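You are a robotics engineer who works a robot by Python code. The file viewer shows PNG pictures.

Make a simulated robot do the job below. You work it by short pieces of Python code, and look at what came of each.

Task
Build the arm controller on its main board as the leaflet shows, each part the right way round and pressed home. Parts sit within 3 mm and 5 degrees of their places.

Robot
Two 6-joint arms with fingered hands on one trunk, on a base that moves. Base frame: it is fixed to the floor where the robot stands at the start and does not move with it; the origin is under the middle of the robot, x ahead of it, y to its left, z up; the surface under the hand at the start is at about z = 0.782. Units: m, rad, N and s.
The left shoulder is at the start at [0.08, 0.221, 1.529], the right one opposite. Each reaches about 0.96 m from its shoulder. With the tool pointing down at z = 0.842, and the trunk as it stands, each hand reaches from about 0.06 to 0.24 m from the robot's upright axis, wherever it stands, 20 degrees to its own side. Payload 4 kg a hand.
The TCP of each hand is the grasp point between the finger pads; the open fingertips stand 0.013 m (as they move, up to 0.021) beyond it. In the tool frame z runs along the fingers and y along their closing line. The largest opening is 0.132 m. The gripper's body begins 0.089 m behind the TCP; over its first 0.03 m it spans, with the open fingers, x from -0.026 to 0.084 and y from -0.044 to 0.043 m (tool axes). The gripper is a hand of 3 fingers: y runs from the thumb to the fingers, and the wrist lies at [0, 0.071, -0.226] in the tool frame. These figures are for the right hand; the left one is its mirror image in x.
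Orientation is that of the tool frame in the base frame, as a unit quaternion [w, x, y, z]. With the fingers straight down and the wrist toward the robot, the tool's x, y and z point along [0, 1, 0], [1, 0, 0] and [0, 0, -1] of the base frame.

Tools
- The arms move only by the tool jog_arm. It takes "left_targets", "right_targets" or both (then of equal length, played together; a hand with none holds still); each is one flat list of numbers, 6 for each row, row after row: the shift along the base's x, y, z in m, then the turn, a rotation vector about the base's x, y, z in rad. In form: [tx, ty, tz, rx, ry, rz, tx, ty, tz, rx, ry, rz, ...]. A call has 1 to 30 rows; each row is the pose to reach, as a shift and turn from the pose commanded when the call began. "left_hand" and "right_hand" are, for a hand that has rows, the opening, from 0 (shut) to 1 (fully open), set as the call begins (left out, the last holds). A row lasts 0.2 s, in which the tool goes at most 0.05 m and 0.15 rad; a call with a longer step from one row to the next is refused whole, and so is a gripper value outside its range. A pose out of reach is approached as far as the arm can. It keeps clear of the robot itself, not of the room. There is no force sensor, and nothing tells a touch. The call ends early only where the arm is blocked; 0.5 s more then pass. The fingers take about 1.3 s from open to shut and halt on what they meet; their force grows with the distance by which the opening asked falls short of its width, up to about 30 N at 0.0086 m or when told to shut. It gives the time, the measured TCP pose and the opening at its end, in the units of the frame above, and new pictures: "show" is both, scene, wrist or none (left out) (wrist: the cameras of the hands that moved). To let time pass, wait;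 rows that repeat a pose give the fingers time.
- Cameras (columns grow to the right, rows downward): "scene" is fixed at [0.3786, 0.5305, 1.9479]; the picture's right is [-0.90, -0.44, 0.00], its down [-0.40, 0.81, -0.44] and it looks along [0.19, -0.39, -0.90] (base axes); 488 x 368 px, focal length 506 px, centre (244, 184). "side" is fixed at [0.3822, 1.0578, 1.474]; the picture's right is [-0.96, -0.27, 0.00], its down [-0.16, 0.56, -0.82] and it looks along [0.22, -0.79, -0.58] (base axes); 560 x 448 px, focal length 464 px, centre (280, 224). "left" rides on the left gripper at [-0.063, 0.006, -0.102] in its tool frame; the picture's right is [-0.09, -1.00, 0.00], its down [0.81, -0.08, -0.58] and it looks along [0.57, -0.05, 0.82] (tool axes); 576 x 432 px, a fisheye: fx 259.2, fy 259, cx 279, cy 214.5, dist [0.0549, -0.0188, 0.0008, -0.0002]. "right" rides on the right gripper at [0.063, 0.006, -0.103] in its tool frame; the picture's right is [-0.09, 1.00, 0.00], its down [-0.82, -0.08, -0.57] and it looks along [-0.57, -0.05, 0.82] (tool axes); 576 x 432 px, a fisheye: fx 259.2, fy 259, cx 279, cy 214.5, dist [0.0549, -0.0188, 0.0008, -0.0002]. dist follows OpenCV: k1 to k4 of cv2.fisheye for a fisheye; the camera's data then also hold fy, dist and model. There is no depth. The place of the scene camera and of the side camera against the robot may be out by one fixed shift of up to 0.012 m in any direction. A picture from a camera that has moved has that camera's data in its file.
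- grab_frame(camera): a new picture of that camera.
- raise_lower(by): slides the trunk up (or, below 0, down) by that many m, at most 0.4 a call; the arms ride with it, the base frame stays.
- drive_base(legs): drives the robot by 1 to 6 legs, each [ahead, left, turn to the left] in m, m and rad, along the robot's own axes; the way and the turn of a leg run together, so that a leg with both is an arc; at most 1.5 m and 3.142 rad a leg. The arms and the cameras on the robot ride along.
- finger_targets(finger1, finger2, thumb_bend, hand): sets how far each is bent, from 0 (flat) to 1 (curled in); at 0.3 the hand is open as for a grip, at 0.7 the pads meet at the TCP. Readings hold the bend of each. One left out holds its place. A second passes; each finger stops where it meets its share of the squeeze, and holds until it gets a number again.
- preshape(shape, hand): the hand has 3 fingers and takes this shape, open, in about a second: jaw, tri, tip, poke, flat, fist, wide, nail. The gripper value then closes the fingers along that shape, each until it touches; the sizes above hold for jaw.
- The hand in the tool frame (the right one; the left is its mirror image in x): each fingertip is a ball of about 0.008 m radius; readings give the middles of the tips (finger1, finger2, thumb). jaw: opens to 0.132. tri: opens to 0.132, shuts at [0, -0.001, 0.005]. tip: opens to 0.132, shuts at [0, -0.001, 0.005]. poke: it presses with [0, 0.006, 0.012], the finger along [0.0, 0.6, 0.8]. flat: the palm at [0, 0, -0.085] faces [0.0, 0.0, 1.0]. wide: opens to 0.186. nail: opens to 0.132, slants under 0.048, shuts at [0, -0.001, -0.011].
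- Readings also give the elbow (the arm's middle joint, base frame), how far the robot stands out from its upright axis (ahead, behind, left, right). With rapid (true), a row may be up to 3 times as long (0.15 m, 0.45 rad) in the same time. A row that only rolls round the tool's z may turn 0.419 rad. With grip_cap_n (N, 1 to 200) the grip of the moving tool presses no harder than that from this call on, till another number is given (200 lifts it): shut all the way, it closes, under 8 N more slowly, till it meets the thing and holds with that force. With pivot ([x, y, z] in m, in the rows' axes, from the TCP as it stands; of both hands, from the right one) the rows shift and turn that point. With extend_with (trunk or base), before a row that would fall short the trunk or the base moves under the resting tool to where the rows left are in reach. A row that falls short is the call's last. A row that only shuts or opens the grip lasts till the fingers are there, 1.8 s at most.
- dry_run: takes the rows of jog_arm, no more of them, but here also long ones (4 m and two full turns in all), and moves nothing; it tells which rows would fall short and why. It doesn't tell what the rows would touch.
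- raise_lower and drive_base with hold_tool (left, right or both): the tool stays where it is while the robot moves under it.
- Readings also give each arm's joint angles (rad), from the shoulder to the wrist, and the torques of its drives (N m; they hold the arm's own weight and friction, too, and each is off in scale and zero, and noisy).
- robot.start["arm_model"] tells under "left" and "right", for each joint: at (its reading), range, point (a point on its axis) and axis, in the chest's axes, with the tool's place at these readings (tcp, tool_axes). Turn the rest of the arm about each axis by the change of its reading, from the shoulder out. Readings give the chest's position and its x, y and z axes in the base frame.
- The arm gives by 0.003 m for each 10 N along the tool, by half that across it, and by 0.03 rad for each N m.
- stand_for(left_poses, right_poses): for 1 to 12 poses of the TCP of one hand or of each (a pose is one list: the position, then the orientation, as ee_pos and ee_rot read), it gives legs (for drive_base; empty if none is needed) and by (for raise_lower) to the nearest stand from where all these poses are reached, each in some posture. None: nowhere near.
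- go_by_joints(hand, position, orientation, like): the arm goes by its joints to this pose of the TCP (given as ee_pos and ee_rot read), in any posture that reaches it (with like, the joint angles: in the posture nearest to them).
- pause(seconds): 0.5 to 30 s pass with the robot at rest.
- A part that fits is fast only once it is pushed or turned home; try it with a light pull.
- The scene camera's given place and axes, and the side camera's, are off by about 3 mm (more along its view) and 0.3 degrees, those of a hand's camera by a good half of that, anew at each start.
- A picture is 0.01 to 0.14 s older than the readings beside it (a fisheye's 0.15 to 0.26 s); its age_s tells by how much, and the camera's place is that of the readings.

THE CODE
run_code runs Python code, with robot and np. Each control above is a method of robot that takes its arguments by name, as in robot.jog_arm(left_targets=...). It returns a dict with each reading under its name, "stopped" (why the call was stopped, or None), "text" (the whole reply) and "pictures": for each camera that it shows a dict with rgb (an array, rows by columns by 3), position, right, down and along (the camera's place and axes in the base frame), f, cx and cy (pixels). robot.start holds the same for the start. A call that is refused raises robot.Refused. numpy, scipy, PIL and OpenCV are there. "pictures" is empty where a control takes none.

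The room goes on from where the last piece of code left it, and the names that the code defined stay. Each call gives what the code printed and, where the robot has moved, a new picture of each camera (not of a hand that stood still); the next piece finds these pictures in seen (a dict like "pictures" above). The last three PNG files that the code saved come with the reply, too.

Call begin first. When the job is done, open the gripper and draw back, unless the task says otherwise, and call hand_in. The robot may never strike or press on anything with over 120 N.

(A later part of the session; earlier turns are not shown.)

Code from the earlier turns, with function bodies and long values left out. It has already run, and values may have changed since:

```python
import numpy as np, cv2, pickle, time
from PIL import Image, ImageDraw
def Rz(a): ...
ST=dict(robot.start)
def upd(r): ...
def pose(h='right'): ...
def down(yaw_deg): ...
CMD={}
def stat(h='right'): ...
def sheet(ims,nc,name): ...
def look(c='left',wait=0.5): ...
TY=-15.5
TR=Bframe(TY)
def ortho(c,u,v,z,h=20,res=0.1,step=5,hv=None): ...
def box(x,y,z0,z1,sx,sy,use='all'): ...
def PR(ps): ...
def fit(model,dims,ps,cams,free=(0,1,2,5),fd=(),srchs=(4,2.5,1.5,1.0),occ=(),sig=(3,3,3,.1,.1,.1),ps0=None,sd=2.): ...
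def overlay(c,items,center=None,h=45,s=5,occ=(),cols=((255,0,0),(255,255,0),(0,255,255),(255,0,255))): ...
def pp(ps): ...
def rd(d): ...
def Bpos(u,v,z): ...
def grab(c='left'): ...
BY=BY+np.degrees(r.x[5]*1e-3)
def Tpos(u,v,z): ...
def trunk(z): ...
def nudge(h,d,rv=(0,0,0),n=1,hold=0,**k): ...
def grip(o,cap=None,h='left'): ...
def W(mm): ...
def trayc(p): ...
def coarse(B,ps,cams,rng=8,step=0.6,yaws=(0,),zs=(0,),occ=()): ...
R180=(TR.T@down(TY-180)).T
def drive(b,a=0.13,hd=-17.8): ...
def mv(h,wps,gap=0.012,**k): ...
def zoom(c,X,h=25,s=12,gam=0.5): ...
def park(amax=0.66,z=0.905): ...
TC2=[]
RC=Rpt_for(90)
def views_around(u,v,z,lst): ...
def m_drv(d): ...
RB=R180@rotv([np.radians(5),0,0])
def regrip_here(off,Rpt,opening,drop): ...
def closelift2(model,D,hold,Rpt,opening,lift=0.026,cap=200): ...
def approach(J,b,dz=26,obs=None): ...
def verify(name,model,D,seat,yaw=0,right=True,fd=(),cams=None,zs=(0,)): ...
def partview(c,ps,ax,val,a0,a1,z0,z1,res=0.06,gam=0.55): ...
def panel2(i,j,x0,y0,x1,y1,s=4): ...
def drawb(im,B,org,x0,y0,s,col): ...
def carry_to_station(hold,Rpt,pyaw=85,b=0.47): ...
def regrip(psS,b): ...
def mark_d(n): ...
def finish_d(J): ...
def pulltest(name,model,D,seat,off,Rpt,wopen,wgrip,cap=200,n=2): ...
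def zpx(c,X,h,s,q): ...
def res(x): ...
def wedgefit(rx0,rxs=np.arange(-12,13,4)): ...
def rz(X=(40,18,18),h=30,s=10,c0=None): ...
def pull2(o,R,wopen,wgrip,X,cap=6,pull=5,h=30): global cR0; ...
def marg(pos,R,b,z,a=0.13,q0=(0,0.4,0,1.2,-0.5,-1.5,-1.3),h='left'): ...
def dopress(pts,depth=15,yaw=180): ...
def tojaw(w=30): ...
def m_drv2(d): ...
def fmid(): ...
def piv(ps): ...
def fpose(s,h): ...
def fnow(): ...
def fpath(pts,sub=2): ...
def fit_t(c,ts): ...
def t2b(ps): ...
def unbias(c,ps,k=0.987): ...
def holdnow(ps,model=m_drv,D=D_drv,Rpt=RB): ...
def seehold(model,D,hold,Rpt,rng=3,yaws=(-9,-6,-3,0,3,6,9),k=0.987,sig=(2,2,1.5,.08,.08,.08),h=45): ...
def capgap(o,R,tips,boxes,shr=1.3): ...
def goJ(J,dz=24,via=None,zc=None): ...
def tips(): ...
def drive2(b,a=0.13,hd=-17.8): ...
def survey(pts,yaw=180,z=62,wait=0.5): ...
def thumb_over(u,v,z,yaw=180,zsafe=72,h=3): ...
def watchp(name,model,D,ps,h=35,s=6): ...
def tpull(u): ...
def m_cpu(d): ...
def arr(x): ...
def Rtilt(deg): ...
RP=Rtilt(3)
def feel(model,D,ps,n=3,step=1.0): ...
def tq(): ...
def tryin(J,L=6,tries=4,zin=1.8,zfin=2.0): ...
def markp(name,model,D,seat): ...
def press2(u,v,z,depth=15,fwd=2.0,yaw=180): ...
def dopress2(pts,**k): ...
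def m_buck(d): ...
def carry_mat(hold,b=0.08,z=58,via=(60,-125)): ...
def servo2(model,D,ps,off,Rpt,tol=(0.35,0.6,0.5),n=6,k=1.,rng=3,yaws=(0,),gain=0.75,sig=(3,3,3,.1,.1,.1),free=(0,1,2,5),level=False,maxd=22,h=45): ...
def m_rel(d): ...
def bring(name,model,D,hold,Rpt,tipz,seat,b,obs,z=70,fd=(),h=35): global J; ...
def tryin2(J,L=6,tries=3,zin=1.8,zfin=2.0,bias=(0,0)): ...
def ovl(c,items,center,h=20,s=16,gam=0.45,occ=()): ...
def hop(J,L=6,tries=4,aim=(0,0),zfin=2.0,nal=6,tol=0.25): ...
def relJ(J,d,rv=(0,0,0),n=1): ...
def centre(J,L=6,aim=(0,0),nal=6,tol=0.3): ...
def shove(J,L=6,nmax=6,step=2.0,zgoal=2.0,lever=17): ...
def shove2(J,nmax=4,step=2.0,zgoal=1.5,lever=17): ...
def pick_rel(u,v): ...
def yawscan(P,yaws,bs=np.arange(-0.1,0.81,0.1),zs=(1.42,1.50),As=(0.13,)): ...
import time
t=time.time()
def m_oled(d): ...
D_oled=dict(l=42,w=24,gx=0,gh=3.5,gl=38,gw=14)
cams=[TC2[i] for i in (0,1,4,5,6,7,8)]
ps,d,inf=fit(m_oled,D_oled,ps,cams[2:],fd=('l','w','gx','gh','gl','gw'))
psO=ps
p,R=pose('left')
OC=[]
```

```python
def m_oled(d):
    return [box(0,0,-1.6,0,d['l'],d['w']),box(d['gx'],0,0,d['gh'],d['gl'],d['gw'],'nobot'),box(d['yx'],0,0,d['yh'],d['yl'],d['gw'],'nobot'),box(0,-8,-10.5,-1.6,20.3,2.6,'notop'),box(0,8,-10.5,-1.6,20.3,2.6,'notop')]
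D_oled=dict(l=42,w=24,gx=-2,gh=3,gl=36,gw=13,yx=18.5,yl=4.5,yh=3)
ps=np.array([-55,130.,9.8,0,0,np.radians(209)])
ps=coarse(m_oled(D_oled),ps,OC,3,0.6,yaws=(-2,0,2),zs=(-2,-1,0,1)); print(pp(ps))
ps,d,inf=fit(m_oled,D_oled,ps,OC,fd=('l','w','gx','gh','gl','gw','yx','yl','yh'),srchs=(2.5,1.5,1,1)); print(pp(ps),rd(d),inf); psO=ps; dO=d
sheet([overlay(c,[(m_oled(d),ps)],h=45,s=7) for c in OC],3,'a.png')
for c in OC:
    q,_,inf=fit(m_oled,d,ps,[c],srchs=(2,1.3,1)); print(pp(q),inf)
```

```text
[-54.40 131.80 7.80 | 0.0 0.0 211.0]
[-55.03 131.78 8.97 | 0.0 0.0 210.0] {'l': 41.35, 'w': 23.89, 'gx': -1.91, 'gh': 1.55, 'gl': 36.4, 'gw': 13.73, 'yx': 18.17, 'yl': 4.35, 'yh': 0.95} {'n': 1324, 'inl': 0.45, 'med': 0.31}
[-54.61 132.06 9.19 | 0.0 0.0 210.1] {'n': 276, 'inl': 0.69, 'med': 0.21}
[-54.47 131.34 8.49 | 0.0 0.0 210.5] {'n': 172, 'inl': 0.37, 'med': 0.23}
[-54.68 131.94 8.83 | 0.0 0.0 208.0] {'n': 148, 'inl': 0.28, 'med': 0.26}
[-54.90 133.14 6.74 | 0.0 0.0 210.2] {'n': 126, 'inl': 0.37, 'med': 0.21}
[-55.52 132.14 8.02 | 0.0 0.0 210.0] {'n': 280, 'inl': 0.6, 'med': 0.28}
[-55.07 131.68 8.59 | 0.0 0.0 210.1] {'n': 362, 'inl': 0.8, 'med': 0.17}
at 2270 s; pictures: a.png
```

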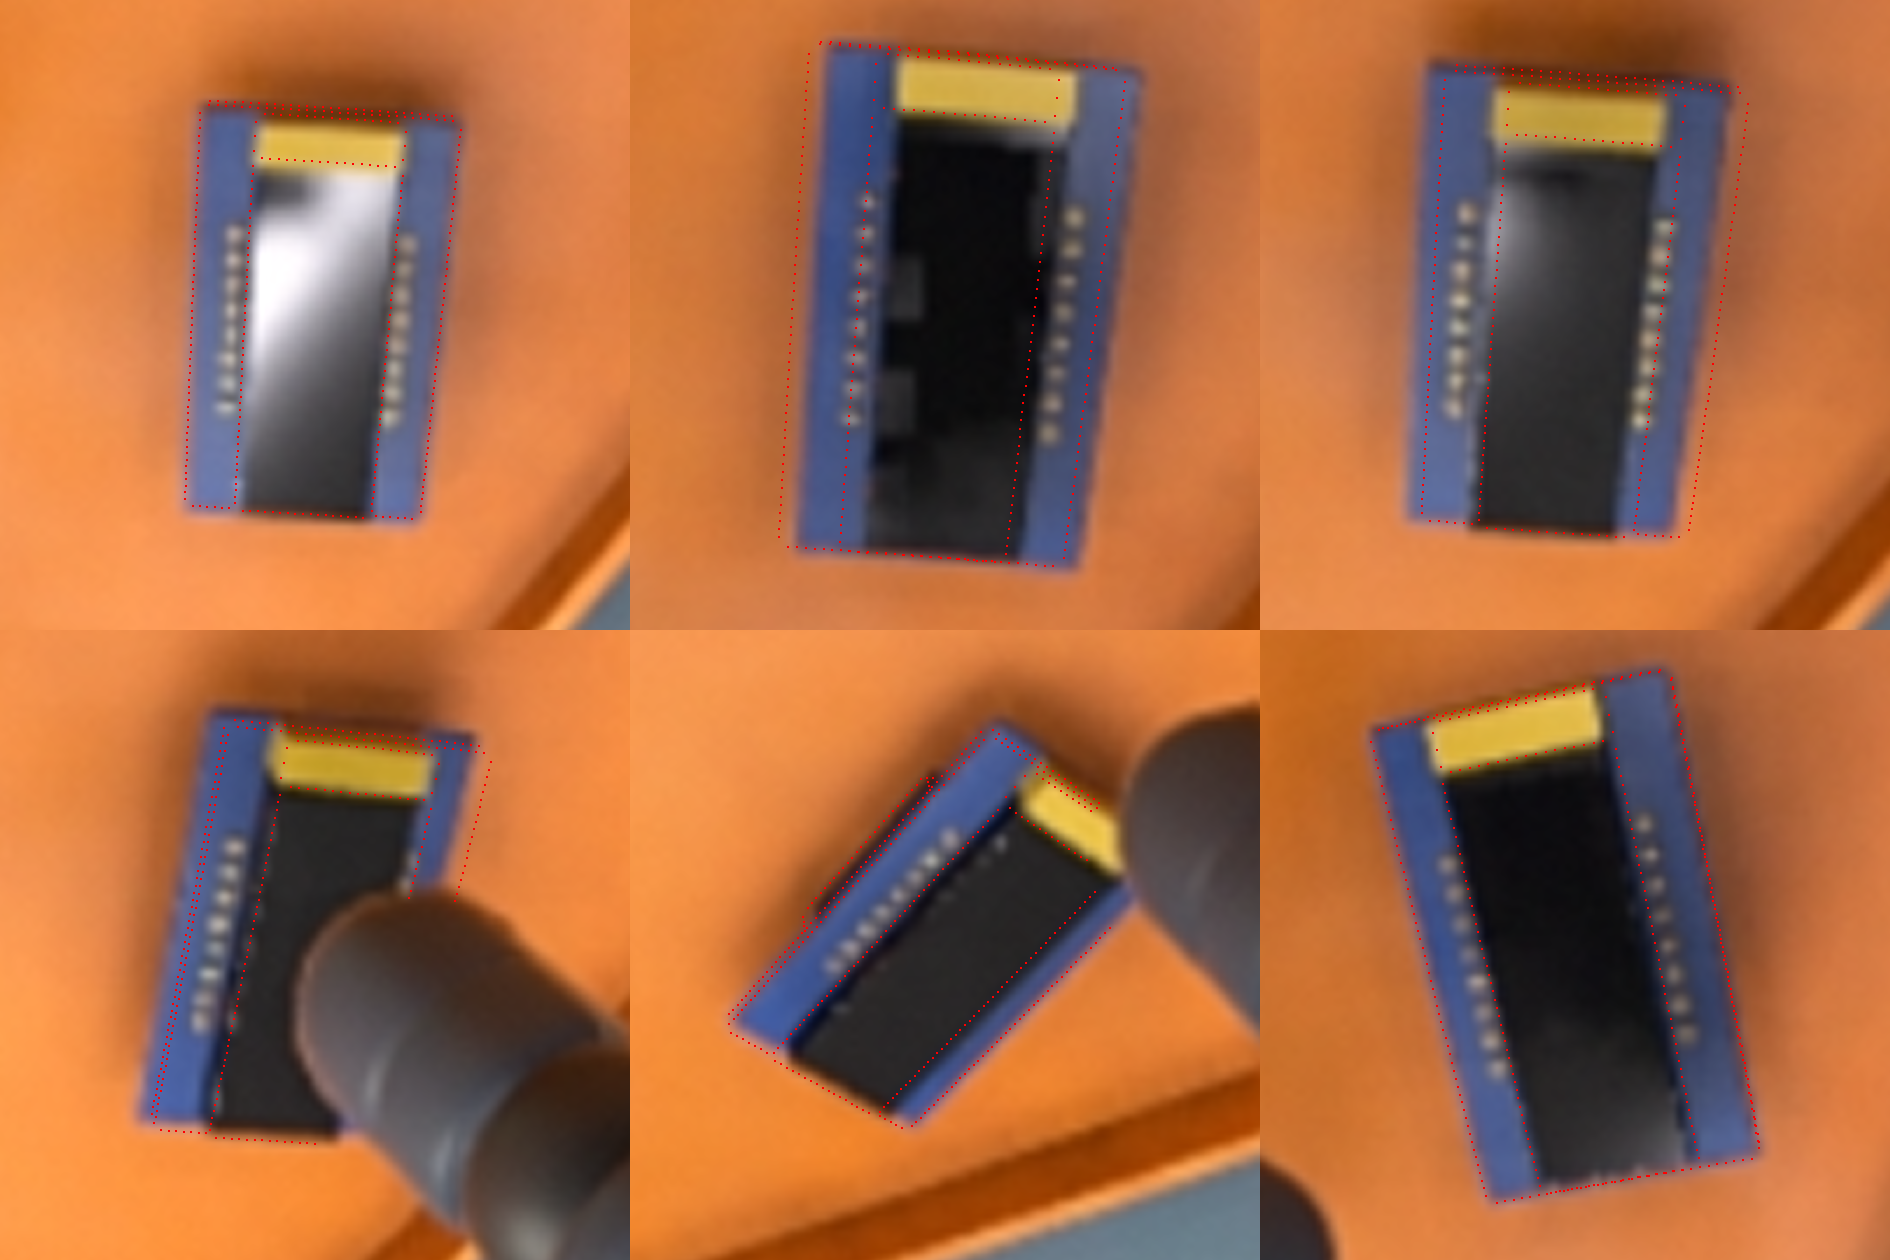

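```python
def recam(c,q,ps):
    # move the camera so that the part seen at q comes to lie at ps
    Rq,Rp=PR(q),PR(ps); M=Rp@Rq.T; c2=dict(c)
    c2['position']=ps[:3]+M@(c['position']-q[:3])
    for k in('right','down','along'): c2[k]=M@c[k]
    return c2
def bundle(model,D,ps,cams,fd,it=3,rng=2.5,zs=(-2,-1,0,1,2),free=(0,1,2,5)):
    D=dict(D); cs=list(cams)
    for t in range(it):
        out=[]
        for c in cs:
            p=coarse(model(D),ps,[c],rng,0.5,yaws=(-1,0,1),zs=zs) if t==0 else ps
            q,_,inf=fit(model,D,p,[c],free=free,srchs=(1.5,1.2,1)); out.append(recam(c,q,ps))
            if t==0 or t==it-1: print('  ',pp(q),inf)
        cs=out
        q,D,inf=fit(model,D,ps,cs,free=free,fd=fd,srchs=(2,1.5,1)); print(pp(q),rd(D),inf)
    return D,cs,q
print(OC[0].keys())
D0=dict(l=42,w=24,gx=-2,gh=3,gl=36,gw=14,yx=18,yl=4,yh=3)
ps=np.array([-55,131.5,9.0,0,0,np.radians(210)])
dO,cs,q=bundle(m_oled,D0,ps,[OC[i] for i in (1,2,4,5)]+[TC2[i] for i in (4,5,7,8)],('gx','gh','gl','gw','yx','yl','yh','l'),it=4,rng=3.5)
sheet([overlay(c,[(m_oled(dO),q)],h=42,s=5) for c in cs],4,'a.png')
```

```text
dict_keys(['position', 'right', 'down', 'along', 'f', 'cx', 'cy', 'fy', 'dist', 'model', 'age_s', 'rgb', 'tcp', 'tips', 'q', 'hand', 'caps', 'raw', 'gx', 'gy', 'fi'])
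   [-55.91 132.88 8.35 | 0.0 0.0 210.2] {'n': 346, 'inl': 0.72, 'med': 0.17}
   [-54.33 130.44 8.27 | 0.0 0.0 210.1] {'n': 291, 'inl': 0.73, 'med': 0.22}
   [-56.17 131.86 8.04 | 0.0 0.0 210.1] {'n': 312, 'inl': 0.64, 'med': 0.24}
   [-55.25 131.47 7.54 | 0.0 0.0 210.1] {'n': 365, 'inl': 0.85, 'med': 0.17}
   [-55.47 130.86 9.86 | 0.0 0.0 210.7] {'n': 369, 'inl': 0.61, 'med': 0.25}
   [-52.72 132.88 6.44 | 0.0 0.0 210.7] {'n': 353, 'inl': 0.48, 'med': 0.38}
   [-55.70 128.75 9.91 | 0.0 0.0 210.1] {'n': 370, 'inl': 0.6, 'med': 0.26}
   [-52.90 128.91 10.49 | 0.0 0.0 210.2] {'n': 199, 'inl': 0.35, 'med': 0.27}
[-54.86 131.63 8.92 | 0.0 0.0 210.0] {'l': 42.07, 'w': 24.0, 'gx': -1.57, 'gh': 3.77, 'gl': 35.73, 'gw': 13.14, 'yx': 18.29, 'yl': 4.17, 'yh': 3.17} {'n': 2639, 'inl': 0.7, 'med': 0.19}
[-54.94 131.53 8.86 | 0.0 0.0 210.0] {'l': 42.14, 'w': 24.0, 'gx': -1.48, 'gh': 3.99, 'gl': 35.8, 'gw': 13.08, 'yx': 18.54, 'yl': 4.13, 'yh': 4.29} {'n': 2798, 'inl': 0.78, 'med': 0.19}
[-54.92 131.55 8.95 | 0.0 0.0 210.0] {'l': 42.03, 'w': 24.0, 'gx': -1.23, 'gh': 4.03, 'gl': 36.16, 'gw': 13.08, 'yx': 18.64, 'yl': 4.16, 'yh': 4.36} {'n': 2756, 'inl': 0.78, 'med': 0.17}
   [-54.98 131.50 9.06 | 0.0 0.0 210.0] {'n': 368, 'inl': 0.97, 'med': 0.15}
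   [-54.92 131.54 8.94 | 0.0 0.0 210.0] {'n': 304, 'inl': 0.84, 'med': 0.18}
   [-54.89 131.73 8.72 | 0.0 0.0 210.1] {'n': 333, 'inl': 0.78, 'med': 0.17}
   [-54.96 131.54 9.03 | 0.0 0.0 210.0] {'n': 369, 'inl': 0.85, 'med': 0.14}
   [-55.13 132.55 8.12 | 0.0 0.0 209.6] {'n': 403, 'inl': 0.75, 'med': 0.19}
   [-55.06 131.34 9.16 | 0.0 0.0 209.9] {'n': 346, 'inl': 0.63, 'med': 0.24}
   [-55.00 131.69 8.69 | 0.0 0.0 210.0] {'n': 359, 'inl': 0.83, 'med': 0.17}
   [-55.36 131.81 8.48 | 0.0 0.0 209.9] {'n': 266, 'inl': 0.64, 'med': 0.17}
[-54.95 131.53 8.97 | 0.0 0.0 210.0] {'l': 41.98, 'w': 24.0, 'gx': -1.16, 'gh': 4.05, 'gl': 36.26, 'gw': 13.09, 'yx': 18.7, 'yl': 4.17, 'yh': 4.45} {'n': 2748, 'inl': 0.79, 'med': 0.17}
at 2270 s; pictures: a.png
```

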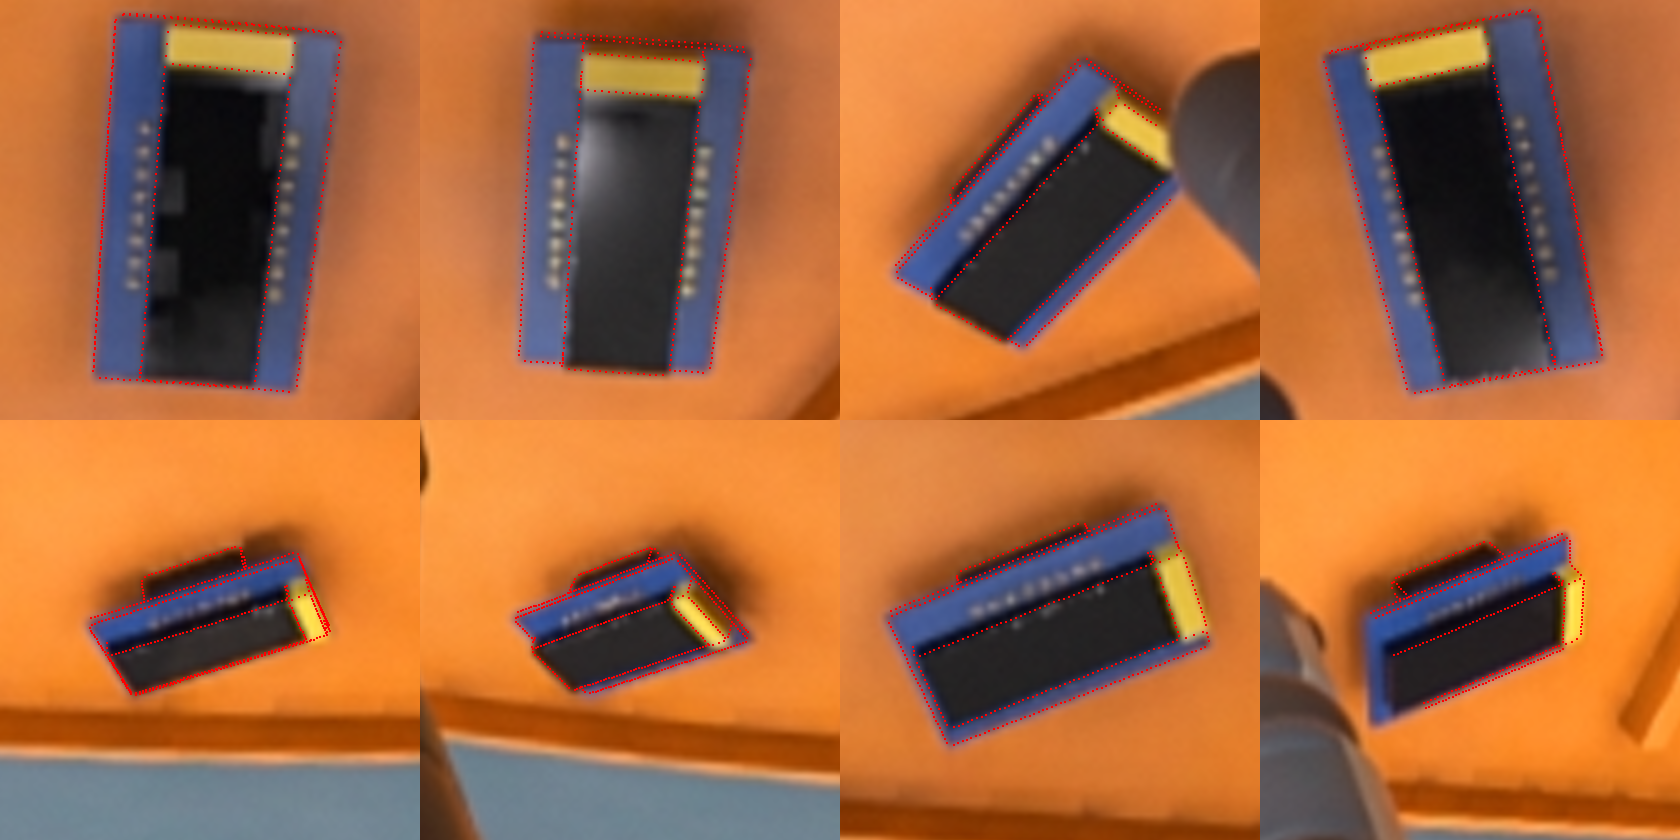

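```python
D_oled={k:round(float(v),2) for k,v in dO.items()}; D_oled['l']=42.0
print(RP.round(2),R180.round(2),RC.round(2),RB.round(2),sep='\n')
sheet([ortho(c,-60,155,z,h=30,res=0.12,step=5,hv=20) for z in(-1,11) for c in (cs[0],cs[3],cs[4],cs[6])],4,'a.png')
print([c['position'].round(0) for c in (cs[0],cs[3],cs[4],cs[6])])
```

```text
[[ 1.    0.    0.  ]
 [ 0.   -1.    0.05]
 [ 0.   -0.05 -1.  ]]
[[ 1.  0.  0.]
 [ 0. -1.  0.]
 [ 0.  0. -1.]]
[[-0. -1.  0.]
 [-1.  0.  0.]
 [ 0.  0. -1.]]
[[ 1.    0.   -0.  ]
 [ 0.   -1.    0.09]
 [ 0.   -0.09 -1.  ]]
[array([-80., 105., 153.]), array([-93., 133., 157.]), array([  4., -54., 173.]), array([-10.,  49., 173.])]
at 2270 s; pictures: none, as the robot has not moved
```

```python
ims=[ortho(c,-60,155,z,h=30,res=0.15,step=5,hv=25) for z in(-1,11) for c in (cs[0],cs[3],cs[4],cs[6])]
print([i.shape for i in ims]); sheet(ims,4,'b.png')
```

```text
[(334, 401, 3), (334, 401, 3), (334, 401, 3), (334, 401, 3), (334, 401, 3), (334, 401, 3), (334, 401, 3), (334, 401, 3)]
at 2270 s; pictures: b.png
```

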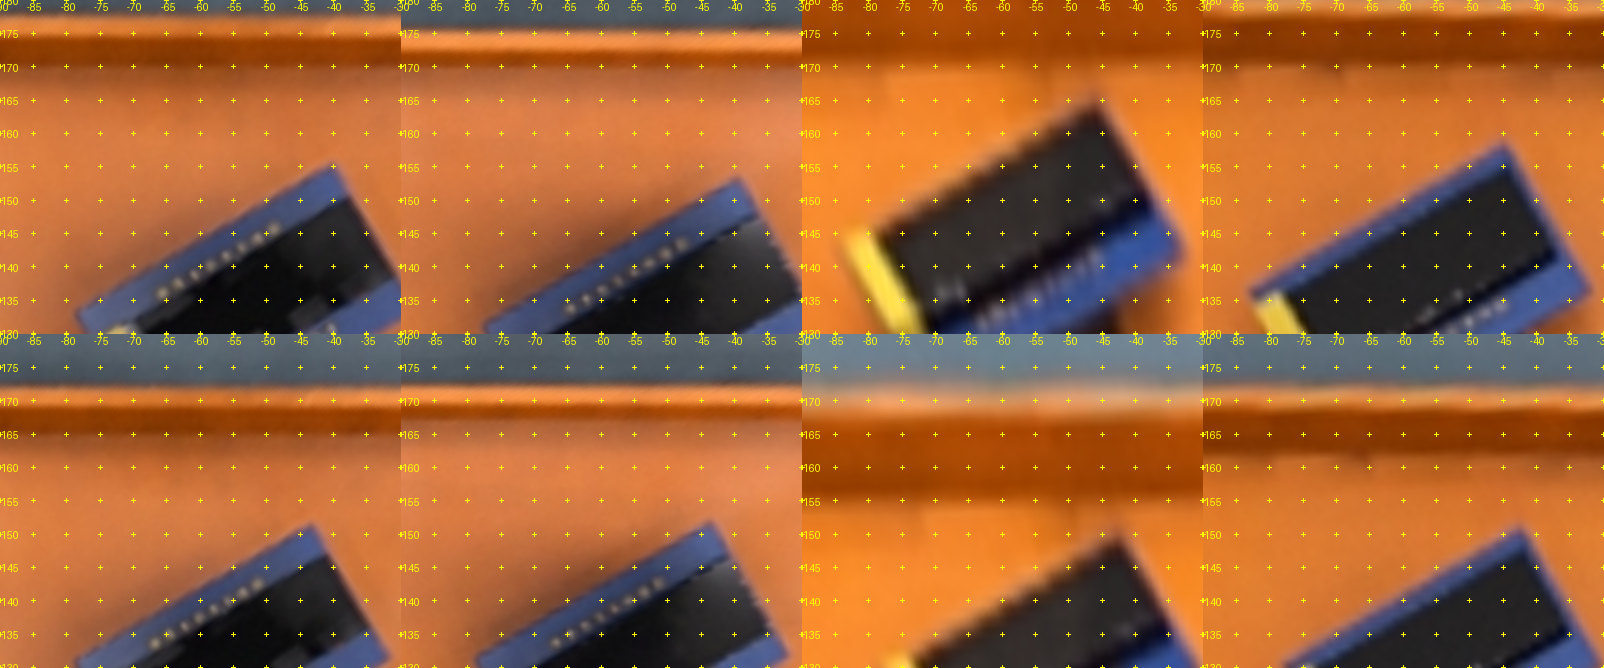

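```python
RPr=RP@Rz(np.pi); offP=np.array([-0.4,-0.5,7.5])
ps=np.array([-55,131.5,9.0,0,0,np.radians(210)])
R=TR@PR(ps)@RPr.T; tcp=Tpos(*ps[:3])-R@offP/1000; print(marg(tcp,R,0.4,1.44))
mv('left',[(tcp+[0,0,0.035],R),(tcp+[0,0,0.02],R)],hand=W(31),step=0.015)
hold,im0,ps=servo2(m_oled,D_oled,ps,offP+[0,0,14],RPr,tol=(0.6,0.6,1.5),rng=4)
hold,im,ps=servo2(m_oled,D_oled,ps,offP+[0,0,1.0],RPr,n=5)
print(tips()); sheet([im0,im],2,'a.png')
```

```text
(0.47, array([-0.25,  0.71,  0.  ,  0.51, -0.62, -0.85, -2.01]))
servo 2 [-55.06 131.19 9.60 | 0.0 0.0 210.2] err [-0.59 -0.06  0.69] [ 0.1 -0.1 -0.1] {'n': 298, 'inl': 0.81, 'med': 0.22}
servo 1 [-54.63 132.13 8.25 | 0.0 0.0 210.2] err [0.32 0.11 0.19] [-0.2 -0.1  0.1] {'n': 293, 'inl': 0.78, 'med': 0.2}
[[23.1, 4.9], [22.9, 4.4], [-23.5, 4.1]]
at 2276 s; pictures: scene, left, side, a.png
```

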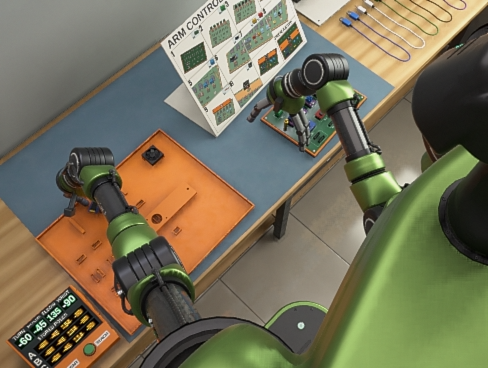

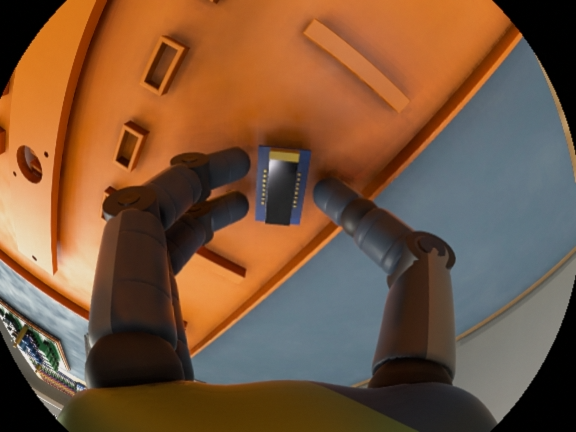

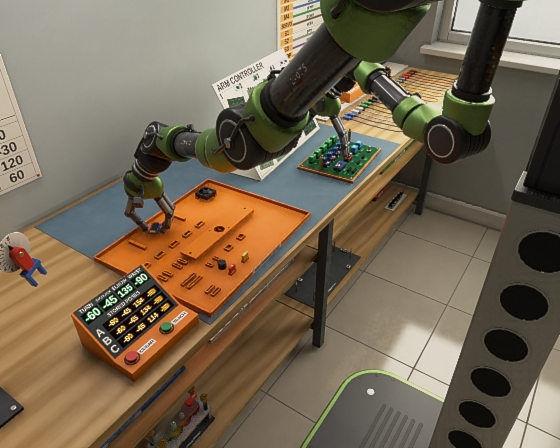

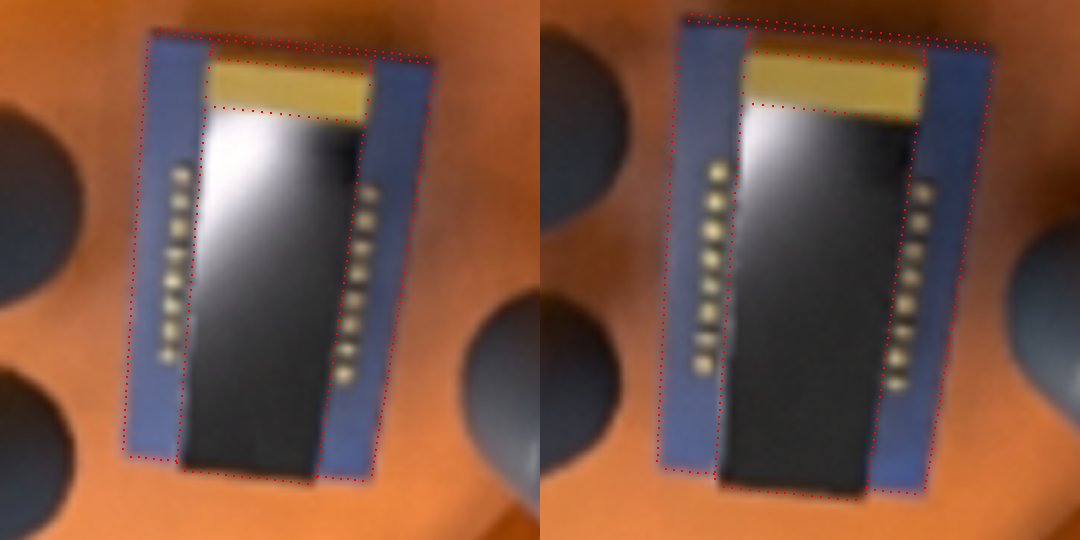

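```python
print(hold[0].round(2)); hold,q=feel(m_oled,D_oled,ps,n=3)
```

```text
[-0.09 -0.37  8.69]
  hold [-0.43 -2.45  7.94] tool z 15.7 part z 7.7 tq [19.83  7.24] [[23.1, 4.9], [22.9, 4.4], [-23.5, 4.1]]
  hold [ 0.15 -1.92  7.25] tool z 15.5 part z 8.1 tq [19.19  6.87] [[23.1, 4.9], [22.9, 4.4], [-23.5, 4.1]]
  hold [-0.08 -1.29  7.47] tool z 14.9 part z 7.4 tq [18.92  6.28] [[23.1, 4.9], [22.9, 4.4], [-23.5, 4.1]]
at 2279 s; pictures: scene, side
```

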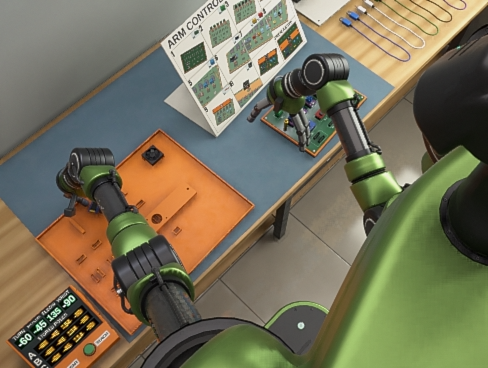

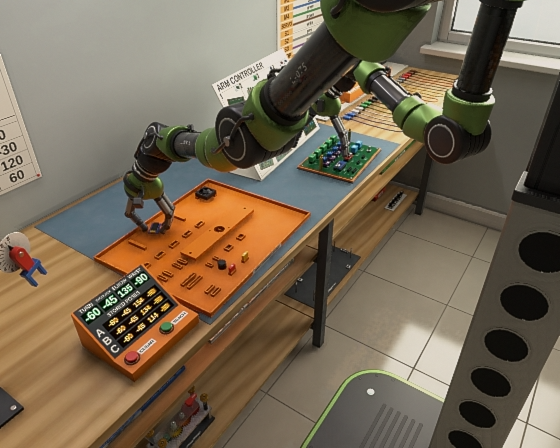

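```python
nudge('left',[0,0,0.0006]); grip(W(16),6); upd(robot.pause(seconds=1.0)); print(ST['left_grip_width'],tips())
nudge('left',[0,0,0.010],n=7); ims=[]
for i in range(3):
    hold,im,q,inf=seehold(m_oled,D_oled,hold,RPr,k=1,yaws=(-4,0,4)); ims.append(im); upd(robot.pause(seconds=2))
sheet(ims,3,'a.png')
```

```text
0.0231 [[17.6, 5.1], [18.2, 5.1], [-19.6, 2.7]]
held [-54.94 131.88 16.79 | -0.5 0.8 -151.9] [0.10 -0.70 -6.76 | -0.3 0.9 -2.0] {'n': 247, 'inl': 0.77, 'med': 0.24, 'sc': 0.71} 0.0227 [[-11.5, 17.6, 5.1], [12.2, 18.2, 5.1], [0.3, -19.6, 2.7]]
held [-54.82 132.05 16.93 | -0.3 0.5 -152.2] [0.12 -0.84 -6.74 | -0.1 0.5 -2.3] {'n': 250, 'inl': 0.8, 'med': 0.21, 'sc': 0.73} 0.0227 [[-12.0, 17.8, 4.9], [12.2, 18.2, 5.1], [0.3, -19.6, 2.7]]
held [-54.85 131.96 16.86 | -1.3 -1.5 -152.6] [0.19 -0.77 -6.81 | -1.1 -1.5 -2.6] {'n': 255, 'inl': 0.74, 'med': 0.26, 'sc': 0.69} 0.0219 [[-12.0, 17.8, 4.9], [12.2, 18.2, 5.1], [0.3, -19.6, 2.7]]
at 2291 s; pictures: scene, left, side, a.png
```

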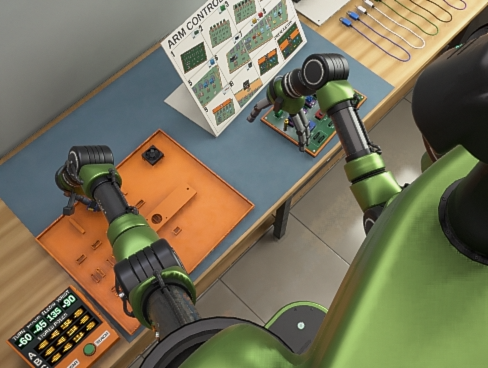

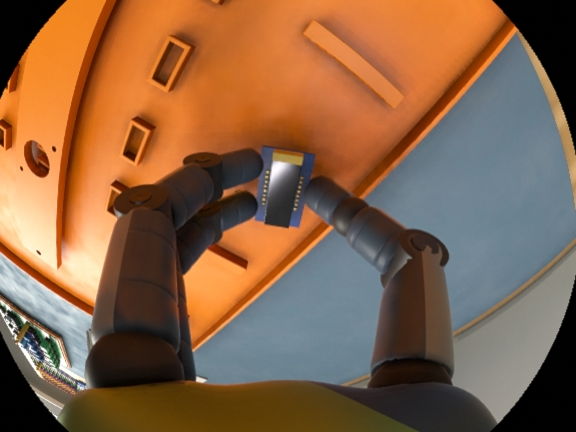

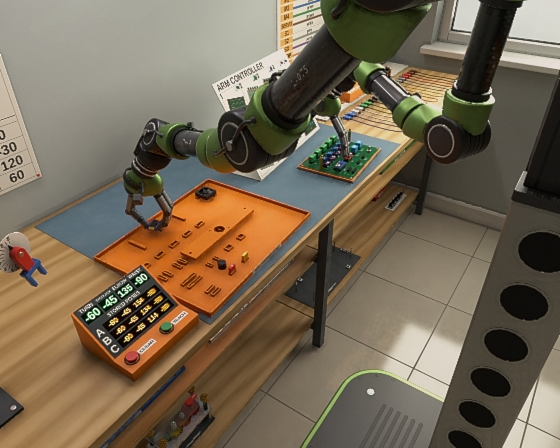

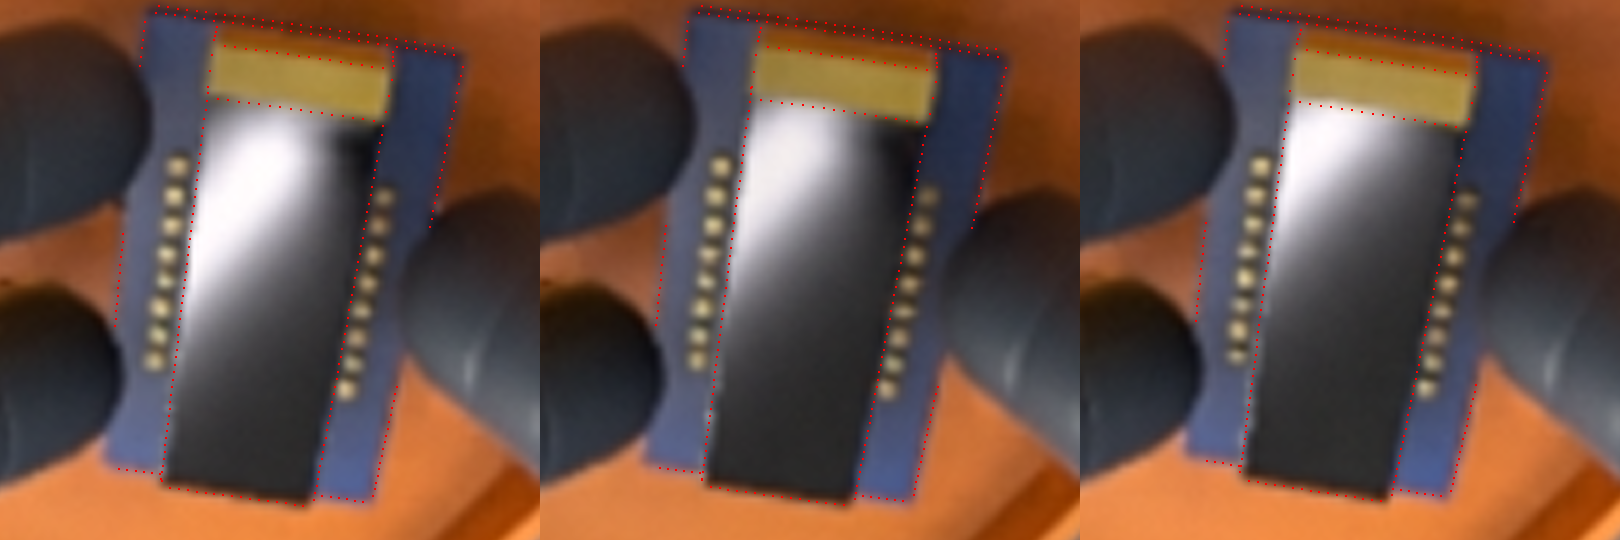

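```python
S=(50,-122)
for y in(-35,-28,-20):
    R=TR@Rz(np.radians(y))@RPr.T
    print(y,[(b,z,marg(Tpos(*S,16),R,b,z,q0=(0.55,0.5,0,0.7,-0.6,-1.6,-0.9))[0]) for b in(-0.2,-0.15,-0.1) for z in(1.48,1.51,1.54)])
    R=TR@Rz(np.radians(y))@RP.T
    print('   regrip',[(b,z,marg(Tpos(*S,16),R,b,z,q0=(-0.97,0.6,0,0.66,-0.42,-0.64,-2.49))[0]) for b in(0.55,0.6,0.65) for z in(1.43,1.46,1.49)])
print(marg(Tpos(*S,45),down(TY-120),0.4,1.44),marg(Tpos(*S,45),down(TY-90),0.15,1.44),marg(Tpos(*S,45),down(TY-90),0.15,1.5),marg(Tpos(*S,45),down(TY-90),-0.15,1.5),marg(Tpos(*S,45),down(TY-120),0.15,1.44))
c=grab('scene'); c=trayc(look()); Image.fromarray(ortho(TC2[2],0,-20,3,h=200,res=0.3,step=20,hv=160)).save('b.png')
```

```text
-35 [(-0.2, 1.48, 0.54), (-0.2, 1.51, -1), (-0.2, 1.54, -1), (-0.15, 1.48, 0.42), (-0.15, 1.51, 0.54), (-0.15, 1.54, 0.18), (-0.1, 1.48, 0.33), (-0.1, 1.51, 0.43), (-0.1, 1.54, 0.55)]
   regrip [(0.55, 1.43, 0.18), (0.55, 1.46, 0.2), (0.55, 1.49, 0.23), (0.6, 1.43, 0.28), (0.6, 1.46, 0.31), (0.6, 1.49, 0.36), (0.65, 1.43, 0.38), (0.65, 1.46, 0.43), (0.65, 1.49, 0.48)]
-28 [(-0.2, 1.48, 0.51), (-0.2, 1.51, -1), (-0.2, 1.54, -1), (-0.15, 1.48, 0.38), (-0.15, 1.51, 0.5), (-0.15, 1.54, -1), (-0.1, 1.48, 0.29), (-0.1, 1.51, 0.39), (-0.1, 1.54, 0.52)]
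   regrip [(0.55, 1.43, 0.34), (0.55, 1.46, 0.38), (0.55, 1.49, 0.42), (0.6, 1.43, 0.44), (0.6, 1.46, 0.49), (0.6, 1.49, 0.55), (0.65, 1.43, 0.55), (0.65, 1.46, 0.61), (0.65, 1.49, 0.44)]
-20 [(-0.2, 1.48, 0.45), (-0.2, 1.51, -1), (-0.2, 1.54, -1), (-0.15, 1.48, 0.33), (-0.15, 1.51, 0.47), (-0.15, 1.54, -1), (-0.1, 1.48, 0.23), (-0.1, 1.51, 0.34), (-0.1, 1.54, 0.49)]
   regrip [(0.55, 1.43, 0.52), (0.55, 1.46, 0.57), (0.55, 1.49, 0.62), (0.6, 1.43, 0.62), (0.6, 1.46, 0.67), (0.6, 1.49, 0.75), (0.65, 1.43, 0.73), (0.65, 1.46, 0.67), (0.65, 1.49, 0.35)]
(0.25, array([-0.72,  0.16,  0.  ,  1.46, -0.69, -1.76, -1.43])) (0.27, array([-0.13, -0.03,  0.  ,  1.68, -0.7 , -1.74, -1.5 ])) (0.41, array([-0.13, -0.01,  0.  ,  1.48, -0.69, -1.6 , -1.39])) (0.9, array([ 0.6 ,  0.21,  0.  ,  1.21, -0.65, -1.1 , -1.93])) (0.61, array([-0.12, -0.13,  0.  ,  1.78, -0.65, -1.4 , -1.92]))
at 2291 s; pictures: scene, side, b.png
```

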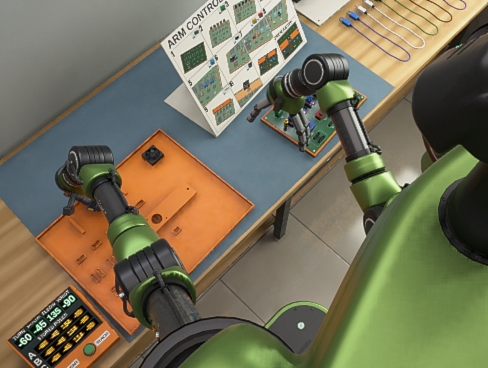

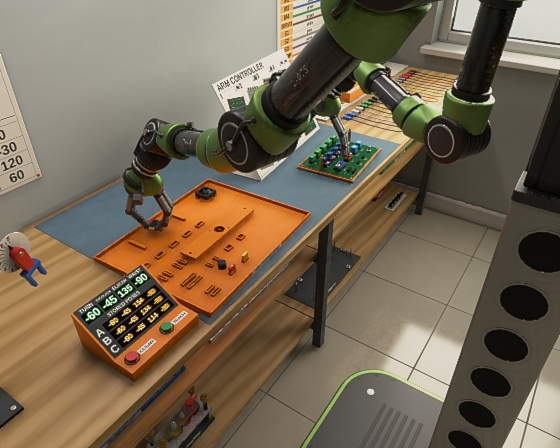

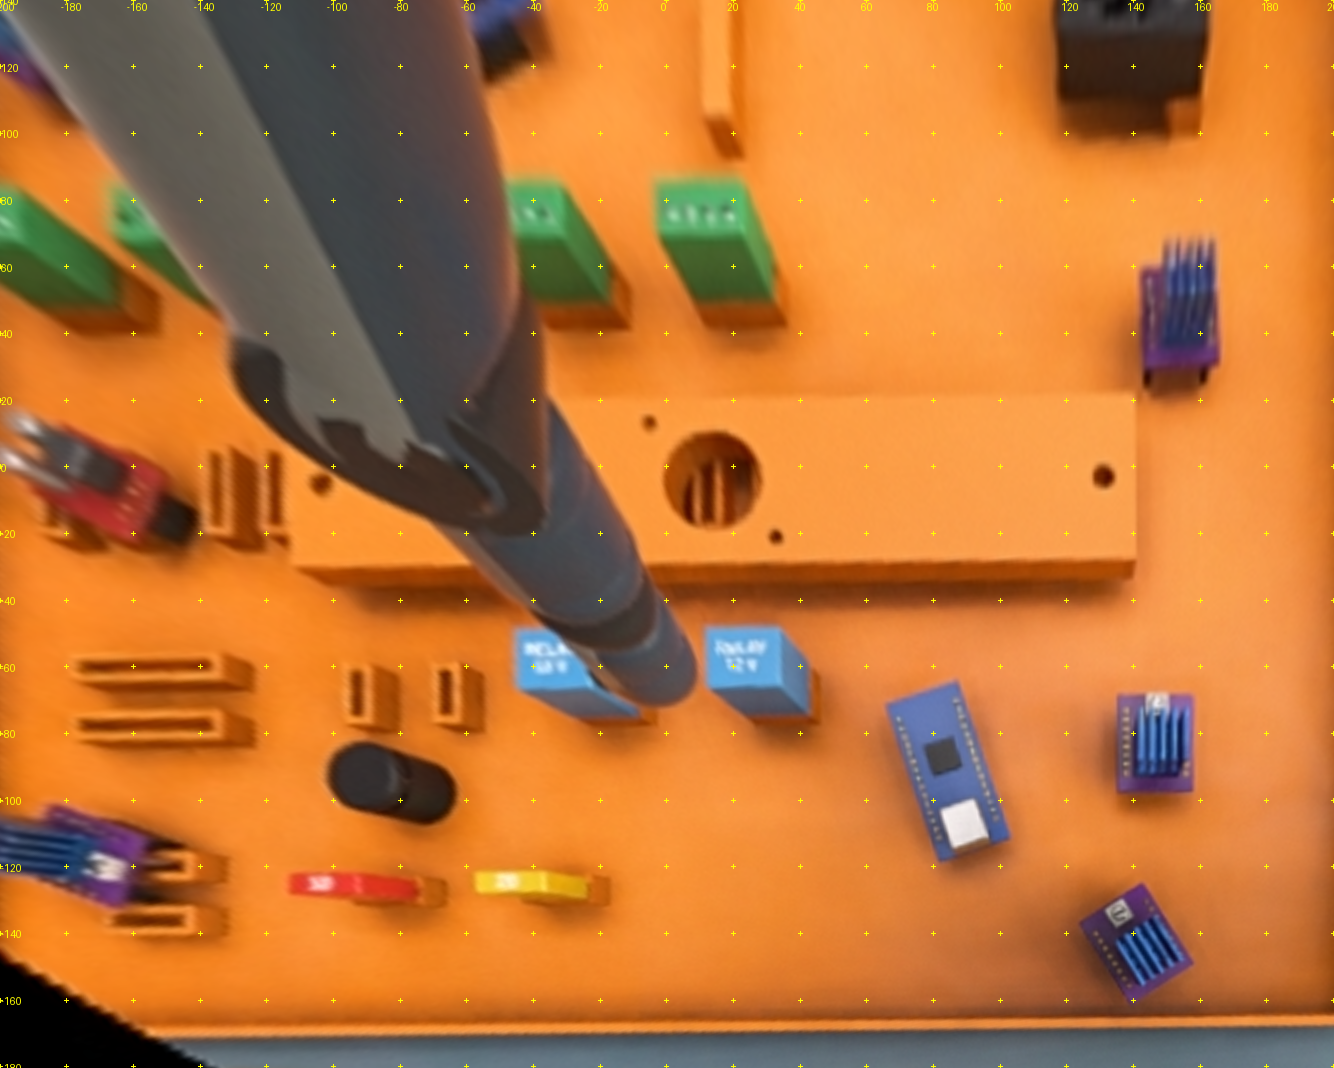

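```python
S=(70,-110)
def Rh(y,Rp=RPr): return TR@Rz(np.radians(y))@hold[1].T
p,R=pose('left'); mv('left',[(p*[1,1,0]+[0,0,Tpos(0,0,44)[2]],R)],step=0.01)
mv('left',[(Tpos(10,20,44),Rh(-140))],step=0.02,astep=0.06)
drive2(0.22)
mv('left',[(Tpos(*S,42),Rh(-115)),(Tpos(*S,28),Rh(-110))],step=0.02,astep=0.06)
hold,im,q,inf=seehold(m_oled,D_oled,hold,RPr,k=1,yaws=(-3,0,3)); assert inf['sc']>0.55
upd(robot.raise_lower(by=1.51-ST['chest position'][2],hold_tool='left')); CMD.clear(); stat()
drive2(-0.12)
print(marg(Tpos(*S,16),Rh(-22),-0.12,ST['chest position'][2],q0=(0.55,0.5,0,0.7,-0.6,-1.6,-0.9)))
hold,im2,q,inf=seehold(m_oled,D_oled,hold,RPr,k=1,yaws=(-3,0,3)); sheet([im,im2],2,'a.png')
```

```text
base [  0.135   0.222 -18.163] None tool moved [-0.1 -2.2 -0.6]
held [69.15 -109.46 21.57 | 0.9 0.7 -110.3] [-0.07 -1.05 -7.54 | 0.0 -0.9 -2.9] {'n': 255, 'inl': 0.82, 'med': 0.22, 'sc': 0.77} 0.0212 [[-12.0, 17.8, 4.9], [11.1, 19.1, 5.3], [-0.1, -19.9, 3.3]]
right [ 0.5409 -0.2676  0.9754] yaw 175.6 z [ 0.0164  0.2076 -0.9781] w 0.1312 q [ 0.429 -0.049  0.     1.916  0.56  -1.398  2.587] chest [0.1967, 0.1685, 1.5099] t 2303.4
base [  0.127  -0.119 -17.533] None tool moved [ 0.6  4.  -0.2]
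(0.36, array([ 0.53,  0.45,  0.  ,  0.74, -0.47, -1.65, -0.75]))
held [64.45 -108.34 21.09 | 0.1 0.4 -110.1] [-0.20 -0.70 -7.56 | -0.7 -1.3 -2.9] {'n': 248, 'inl': 0.82, 'med': 0.19, 'sc': 0.77} 0.0216 [[-12.0, 17.8, 4.9], [11.1, 19.1, 5.3], [-0.4, -19.2, 4.1]]
at 2311 s; pictures: scene, right, left, side, a.png
```

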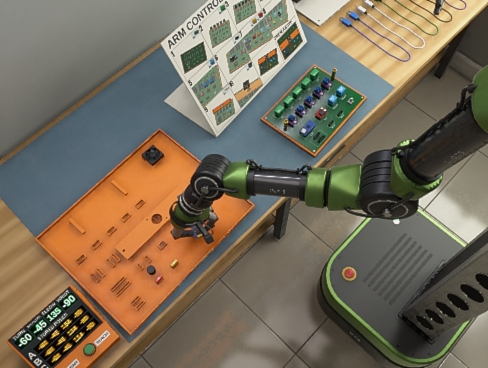

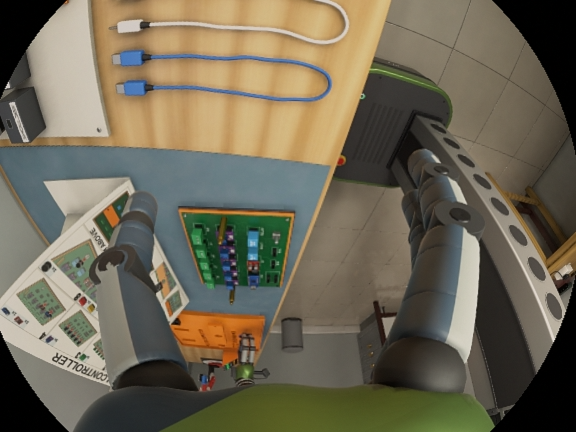

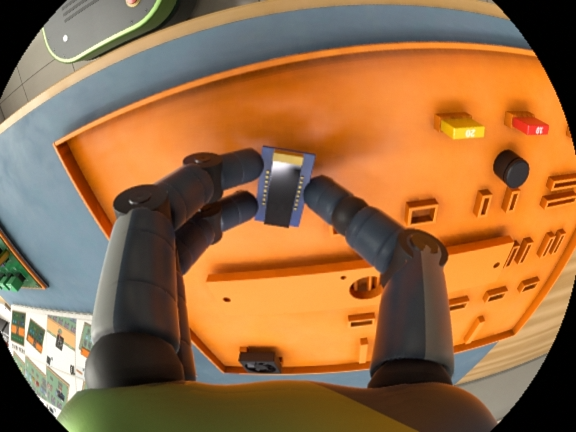

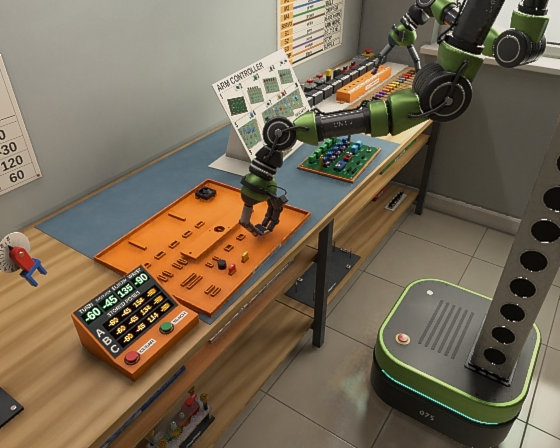

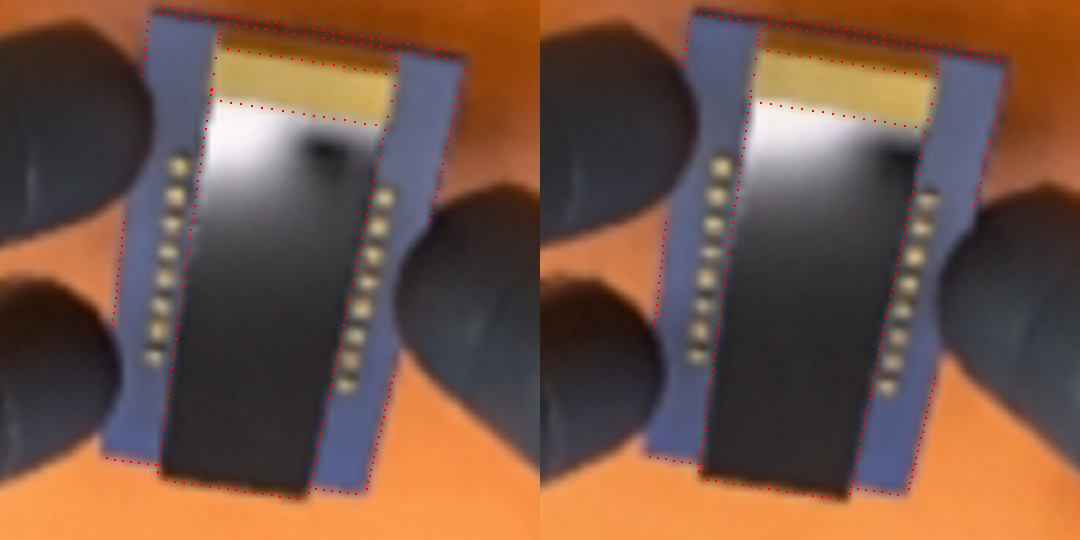

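```python
mv('left',[(Tpos(*S,28),Rh(-70)),(Tpos(*S,28),Rh(-22))],step=0.02,astep=0.06)
hold,im,q,inf=seehold(m_oled,D_oled,hold,RPr,k=1,yaws=(-3,0,3)); assert inf['sc']>0.55
print(ST['left_joint angles'])
nudge('left',[0,0,(11.5-q[2])/1000],n=5)
hold,im2,q,inf=seehold(m_oled,D_oled,hold,RPr,k=1,yaws=(0,))
hold,q=feel(m_oled,D_oled,q,n=4)
sheet([im,im2],2,'a.png')
```

```text
held [69.87 -108.87 20.32 | -0.9 -0.3 -22.0] [0.01 -0.69 -7.27 | -1.4 -1.9 -3.0] {'n': 225, 'inl': 0.76, 'med': 0.16, 'sc': 0.72} 0.0216 [[-12.0, 17.8, 4.9], [11.1, 19.1, 5.3], [-0.4, -19.2, 4.1]]
[0.527, 0.387, 0.0, 0.901, -0.469, -1.719, -0.777]
held [68.33 -109.34 13.02 | -0.7 -0.3 -21.9] [0.12 -0.68 -7.10 | -1.3 -1.9 -3.0] {'n': 228, 'inl': 0.74, 'med': 0.19, 'sc': 0.69} 0.0216 [[-12.0, 17.8, 4.9], [11.1, 19.1, 5.3], [-0.4, -19.2, 4.1]]
  hold [ 0.59 -1.01  7.01] tool z 18.0 part z 11.0 tq [15.56  6.68] [[17.8, 4.9], [19.1, 5.3], [-19.2, 4.1]]
  hold [ 2.36 -0.92  7.03] tool z 17.5 part z 10.5 tq [15.76  6.47] [[17.8, 4.9], [19.1, 5.3], [-19.2, 4.1]]
  hold [-0.22 -1.06 -1.42] tool z 16.1 part z 17.5 tq [15.77  6.52] [[17.8, 4.9], [19.1, 5.3], [-19.2, 4.1]]
  hold [ 1.06 -0.04  2.22] tool z 15.1 part z 13.0 tq [15.84  6.6 ] [[17.8, 4.9], [19.1, 5.3], [-19.2, 4.1]]
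at 2324 s; pictures: scene, left, side, a.png
```

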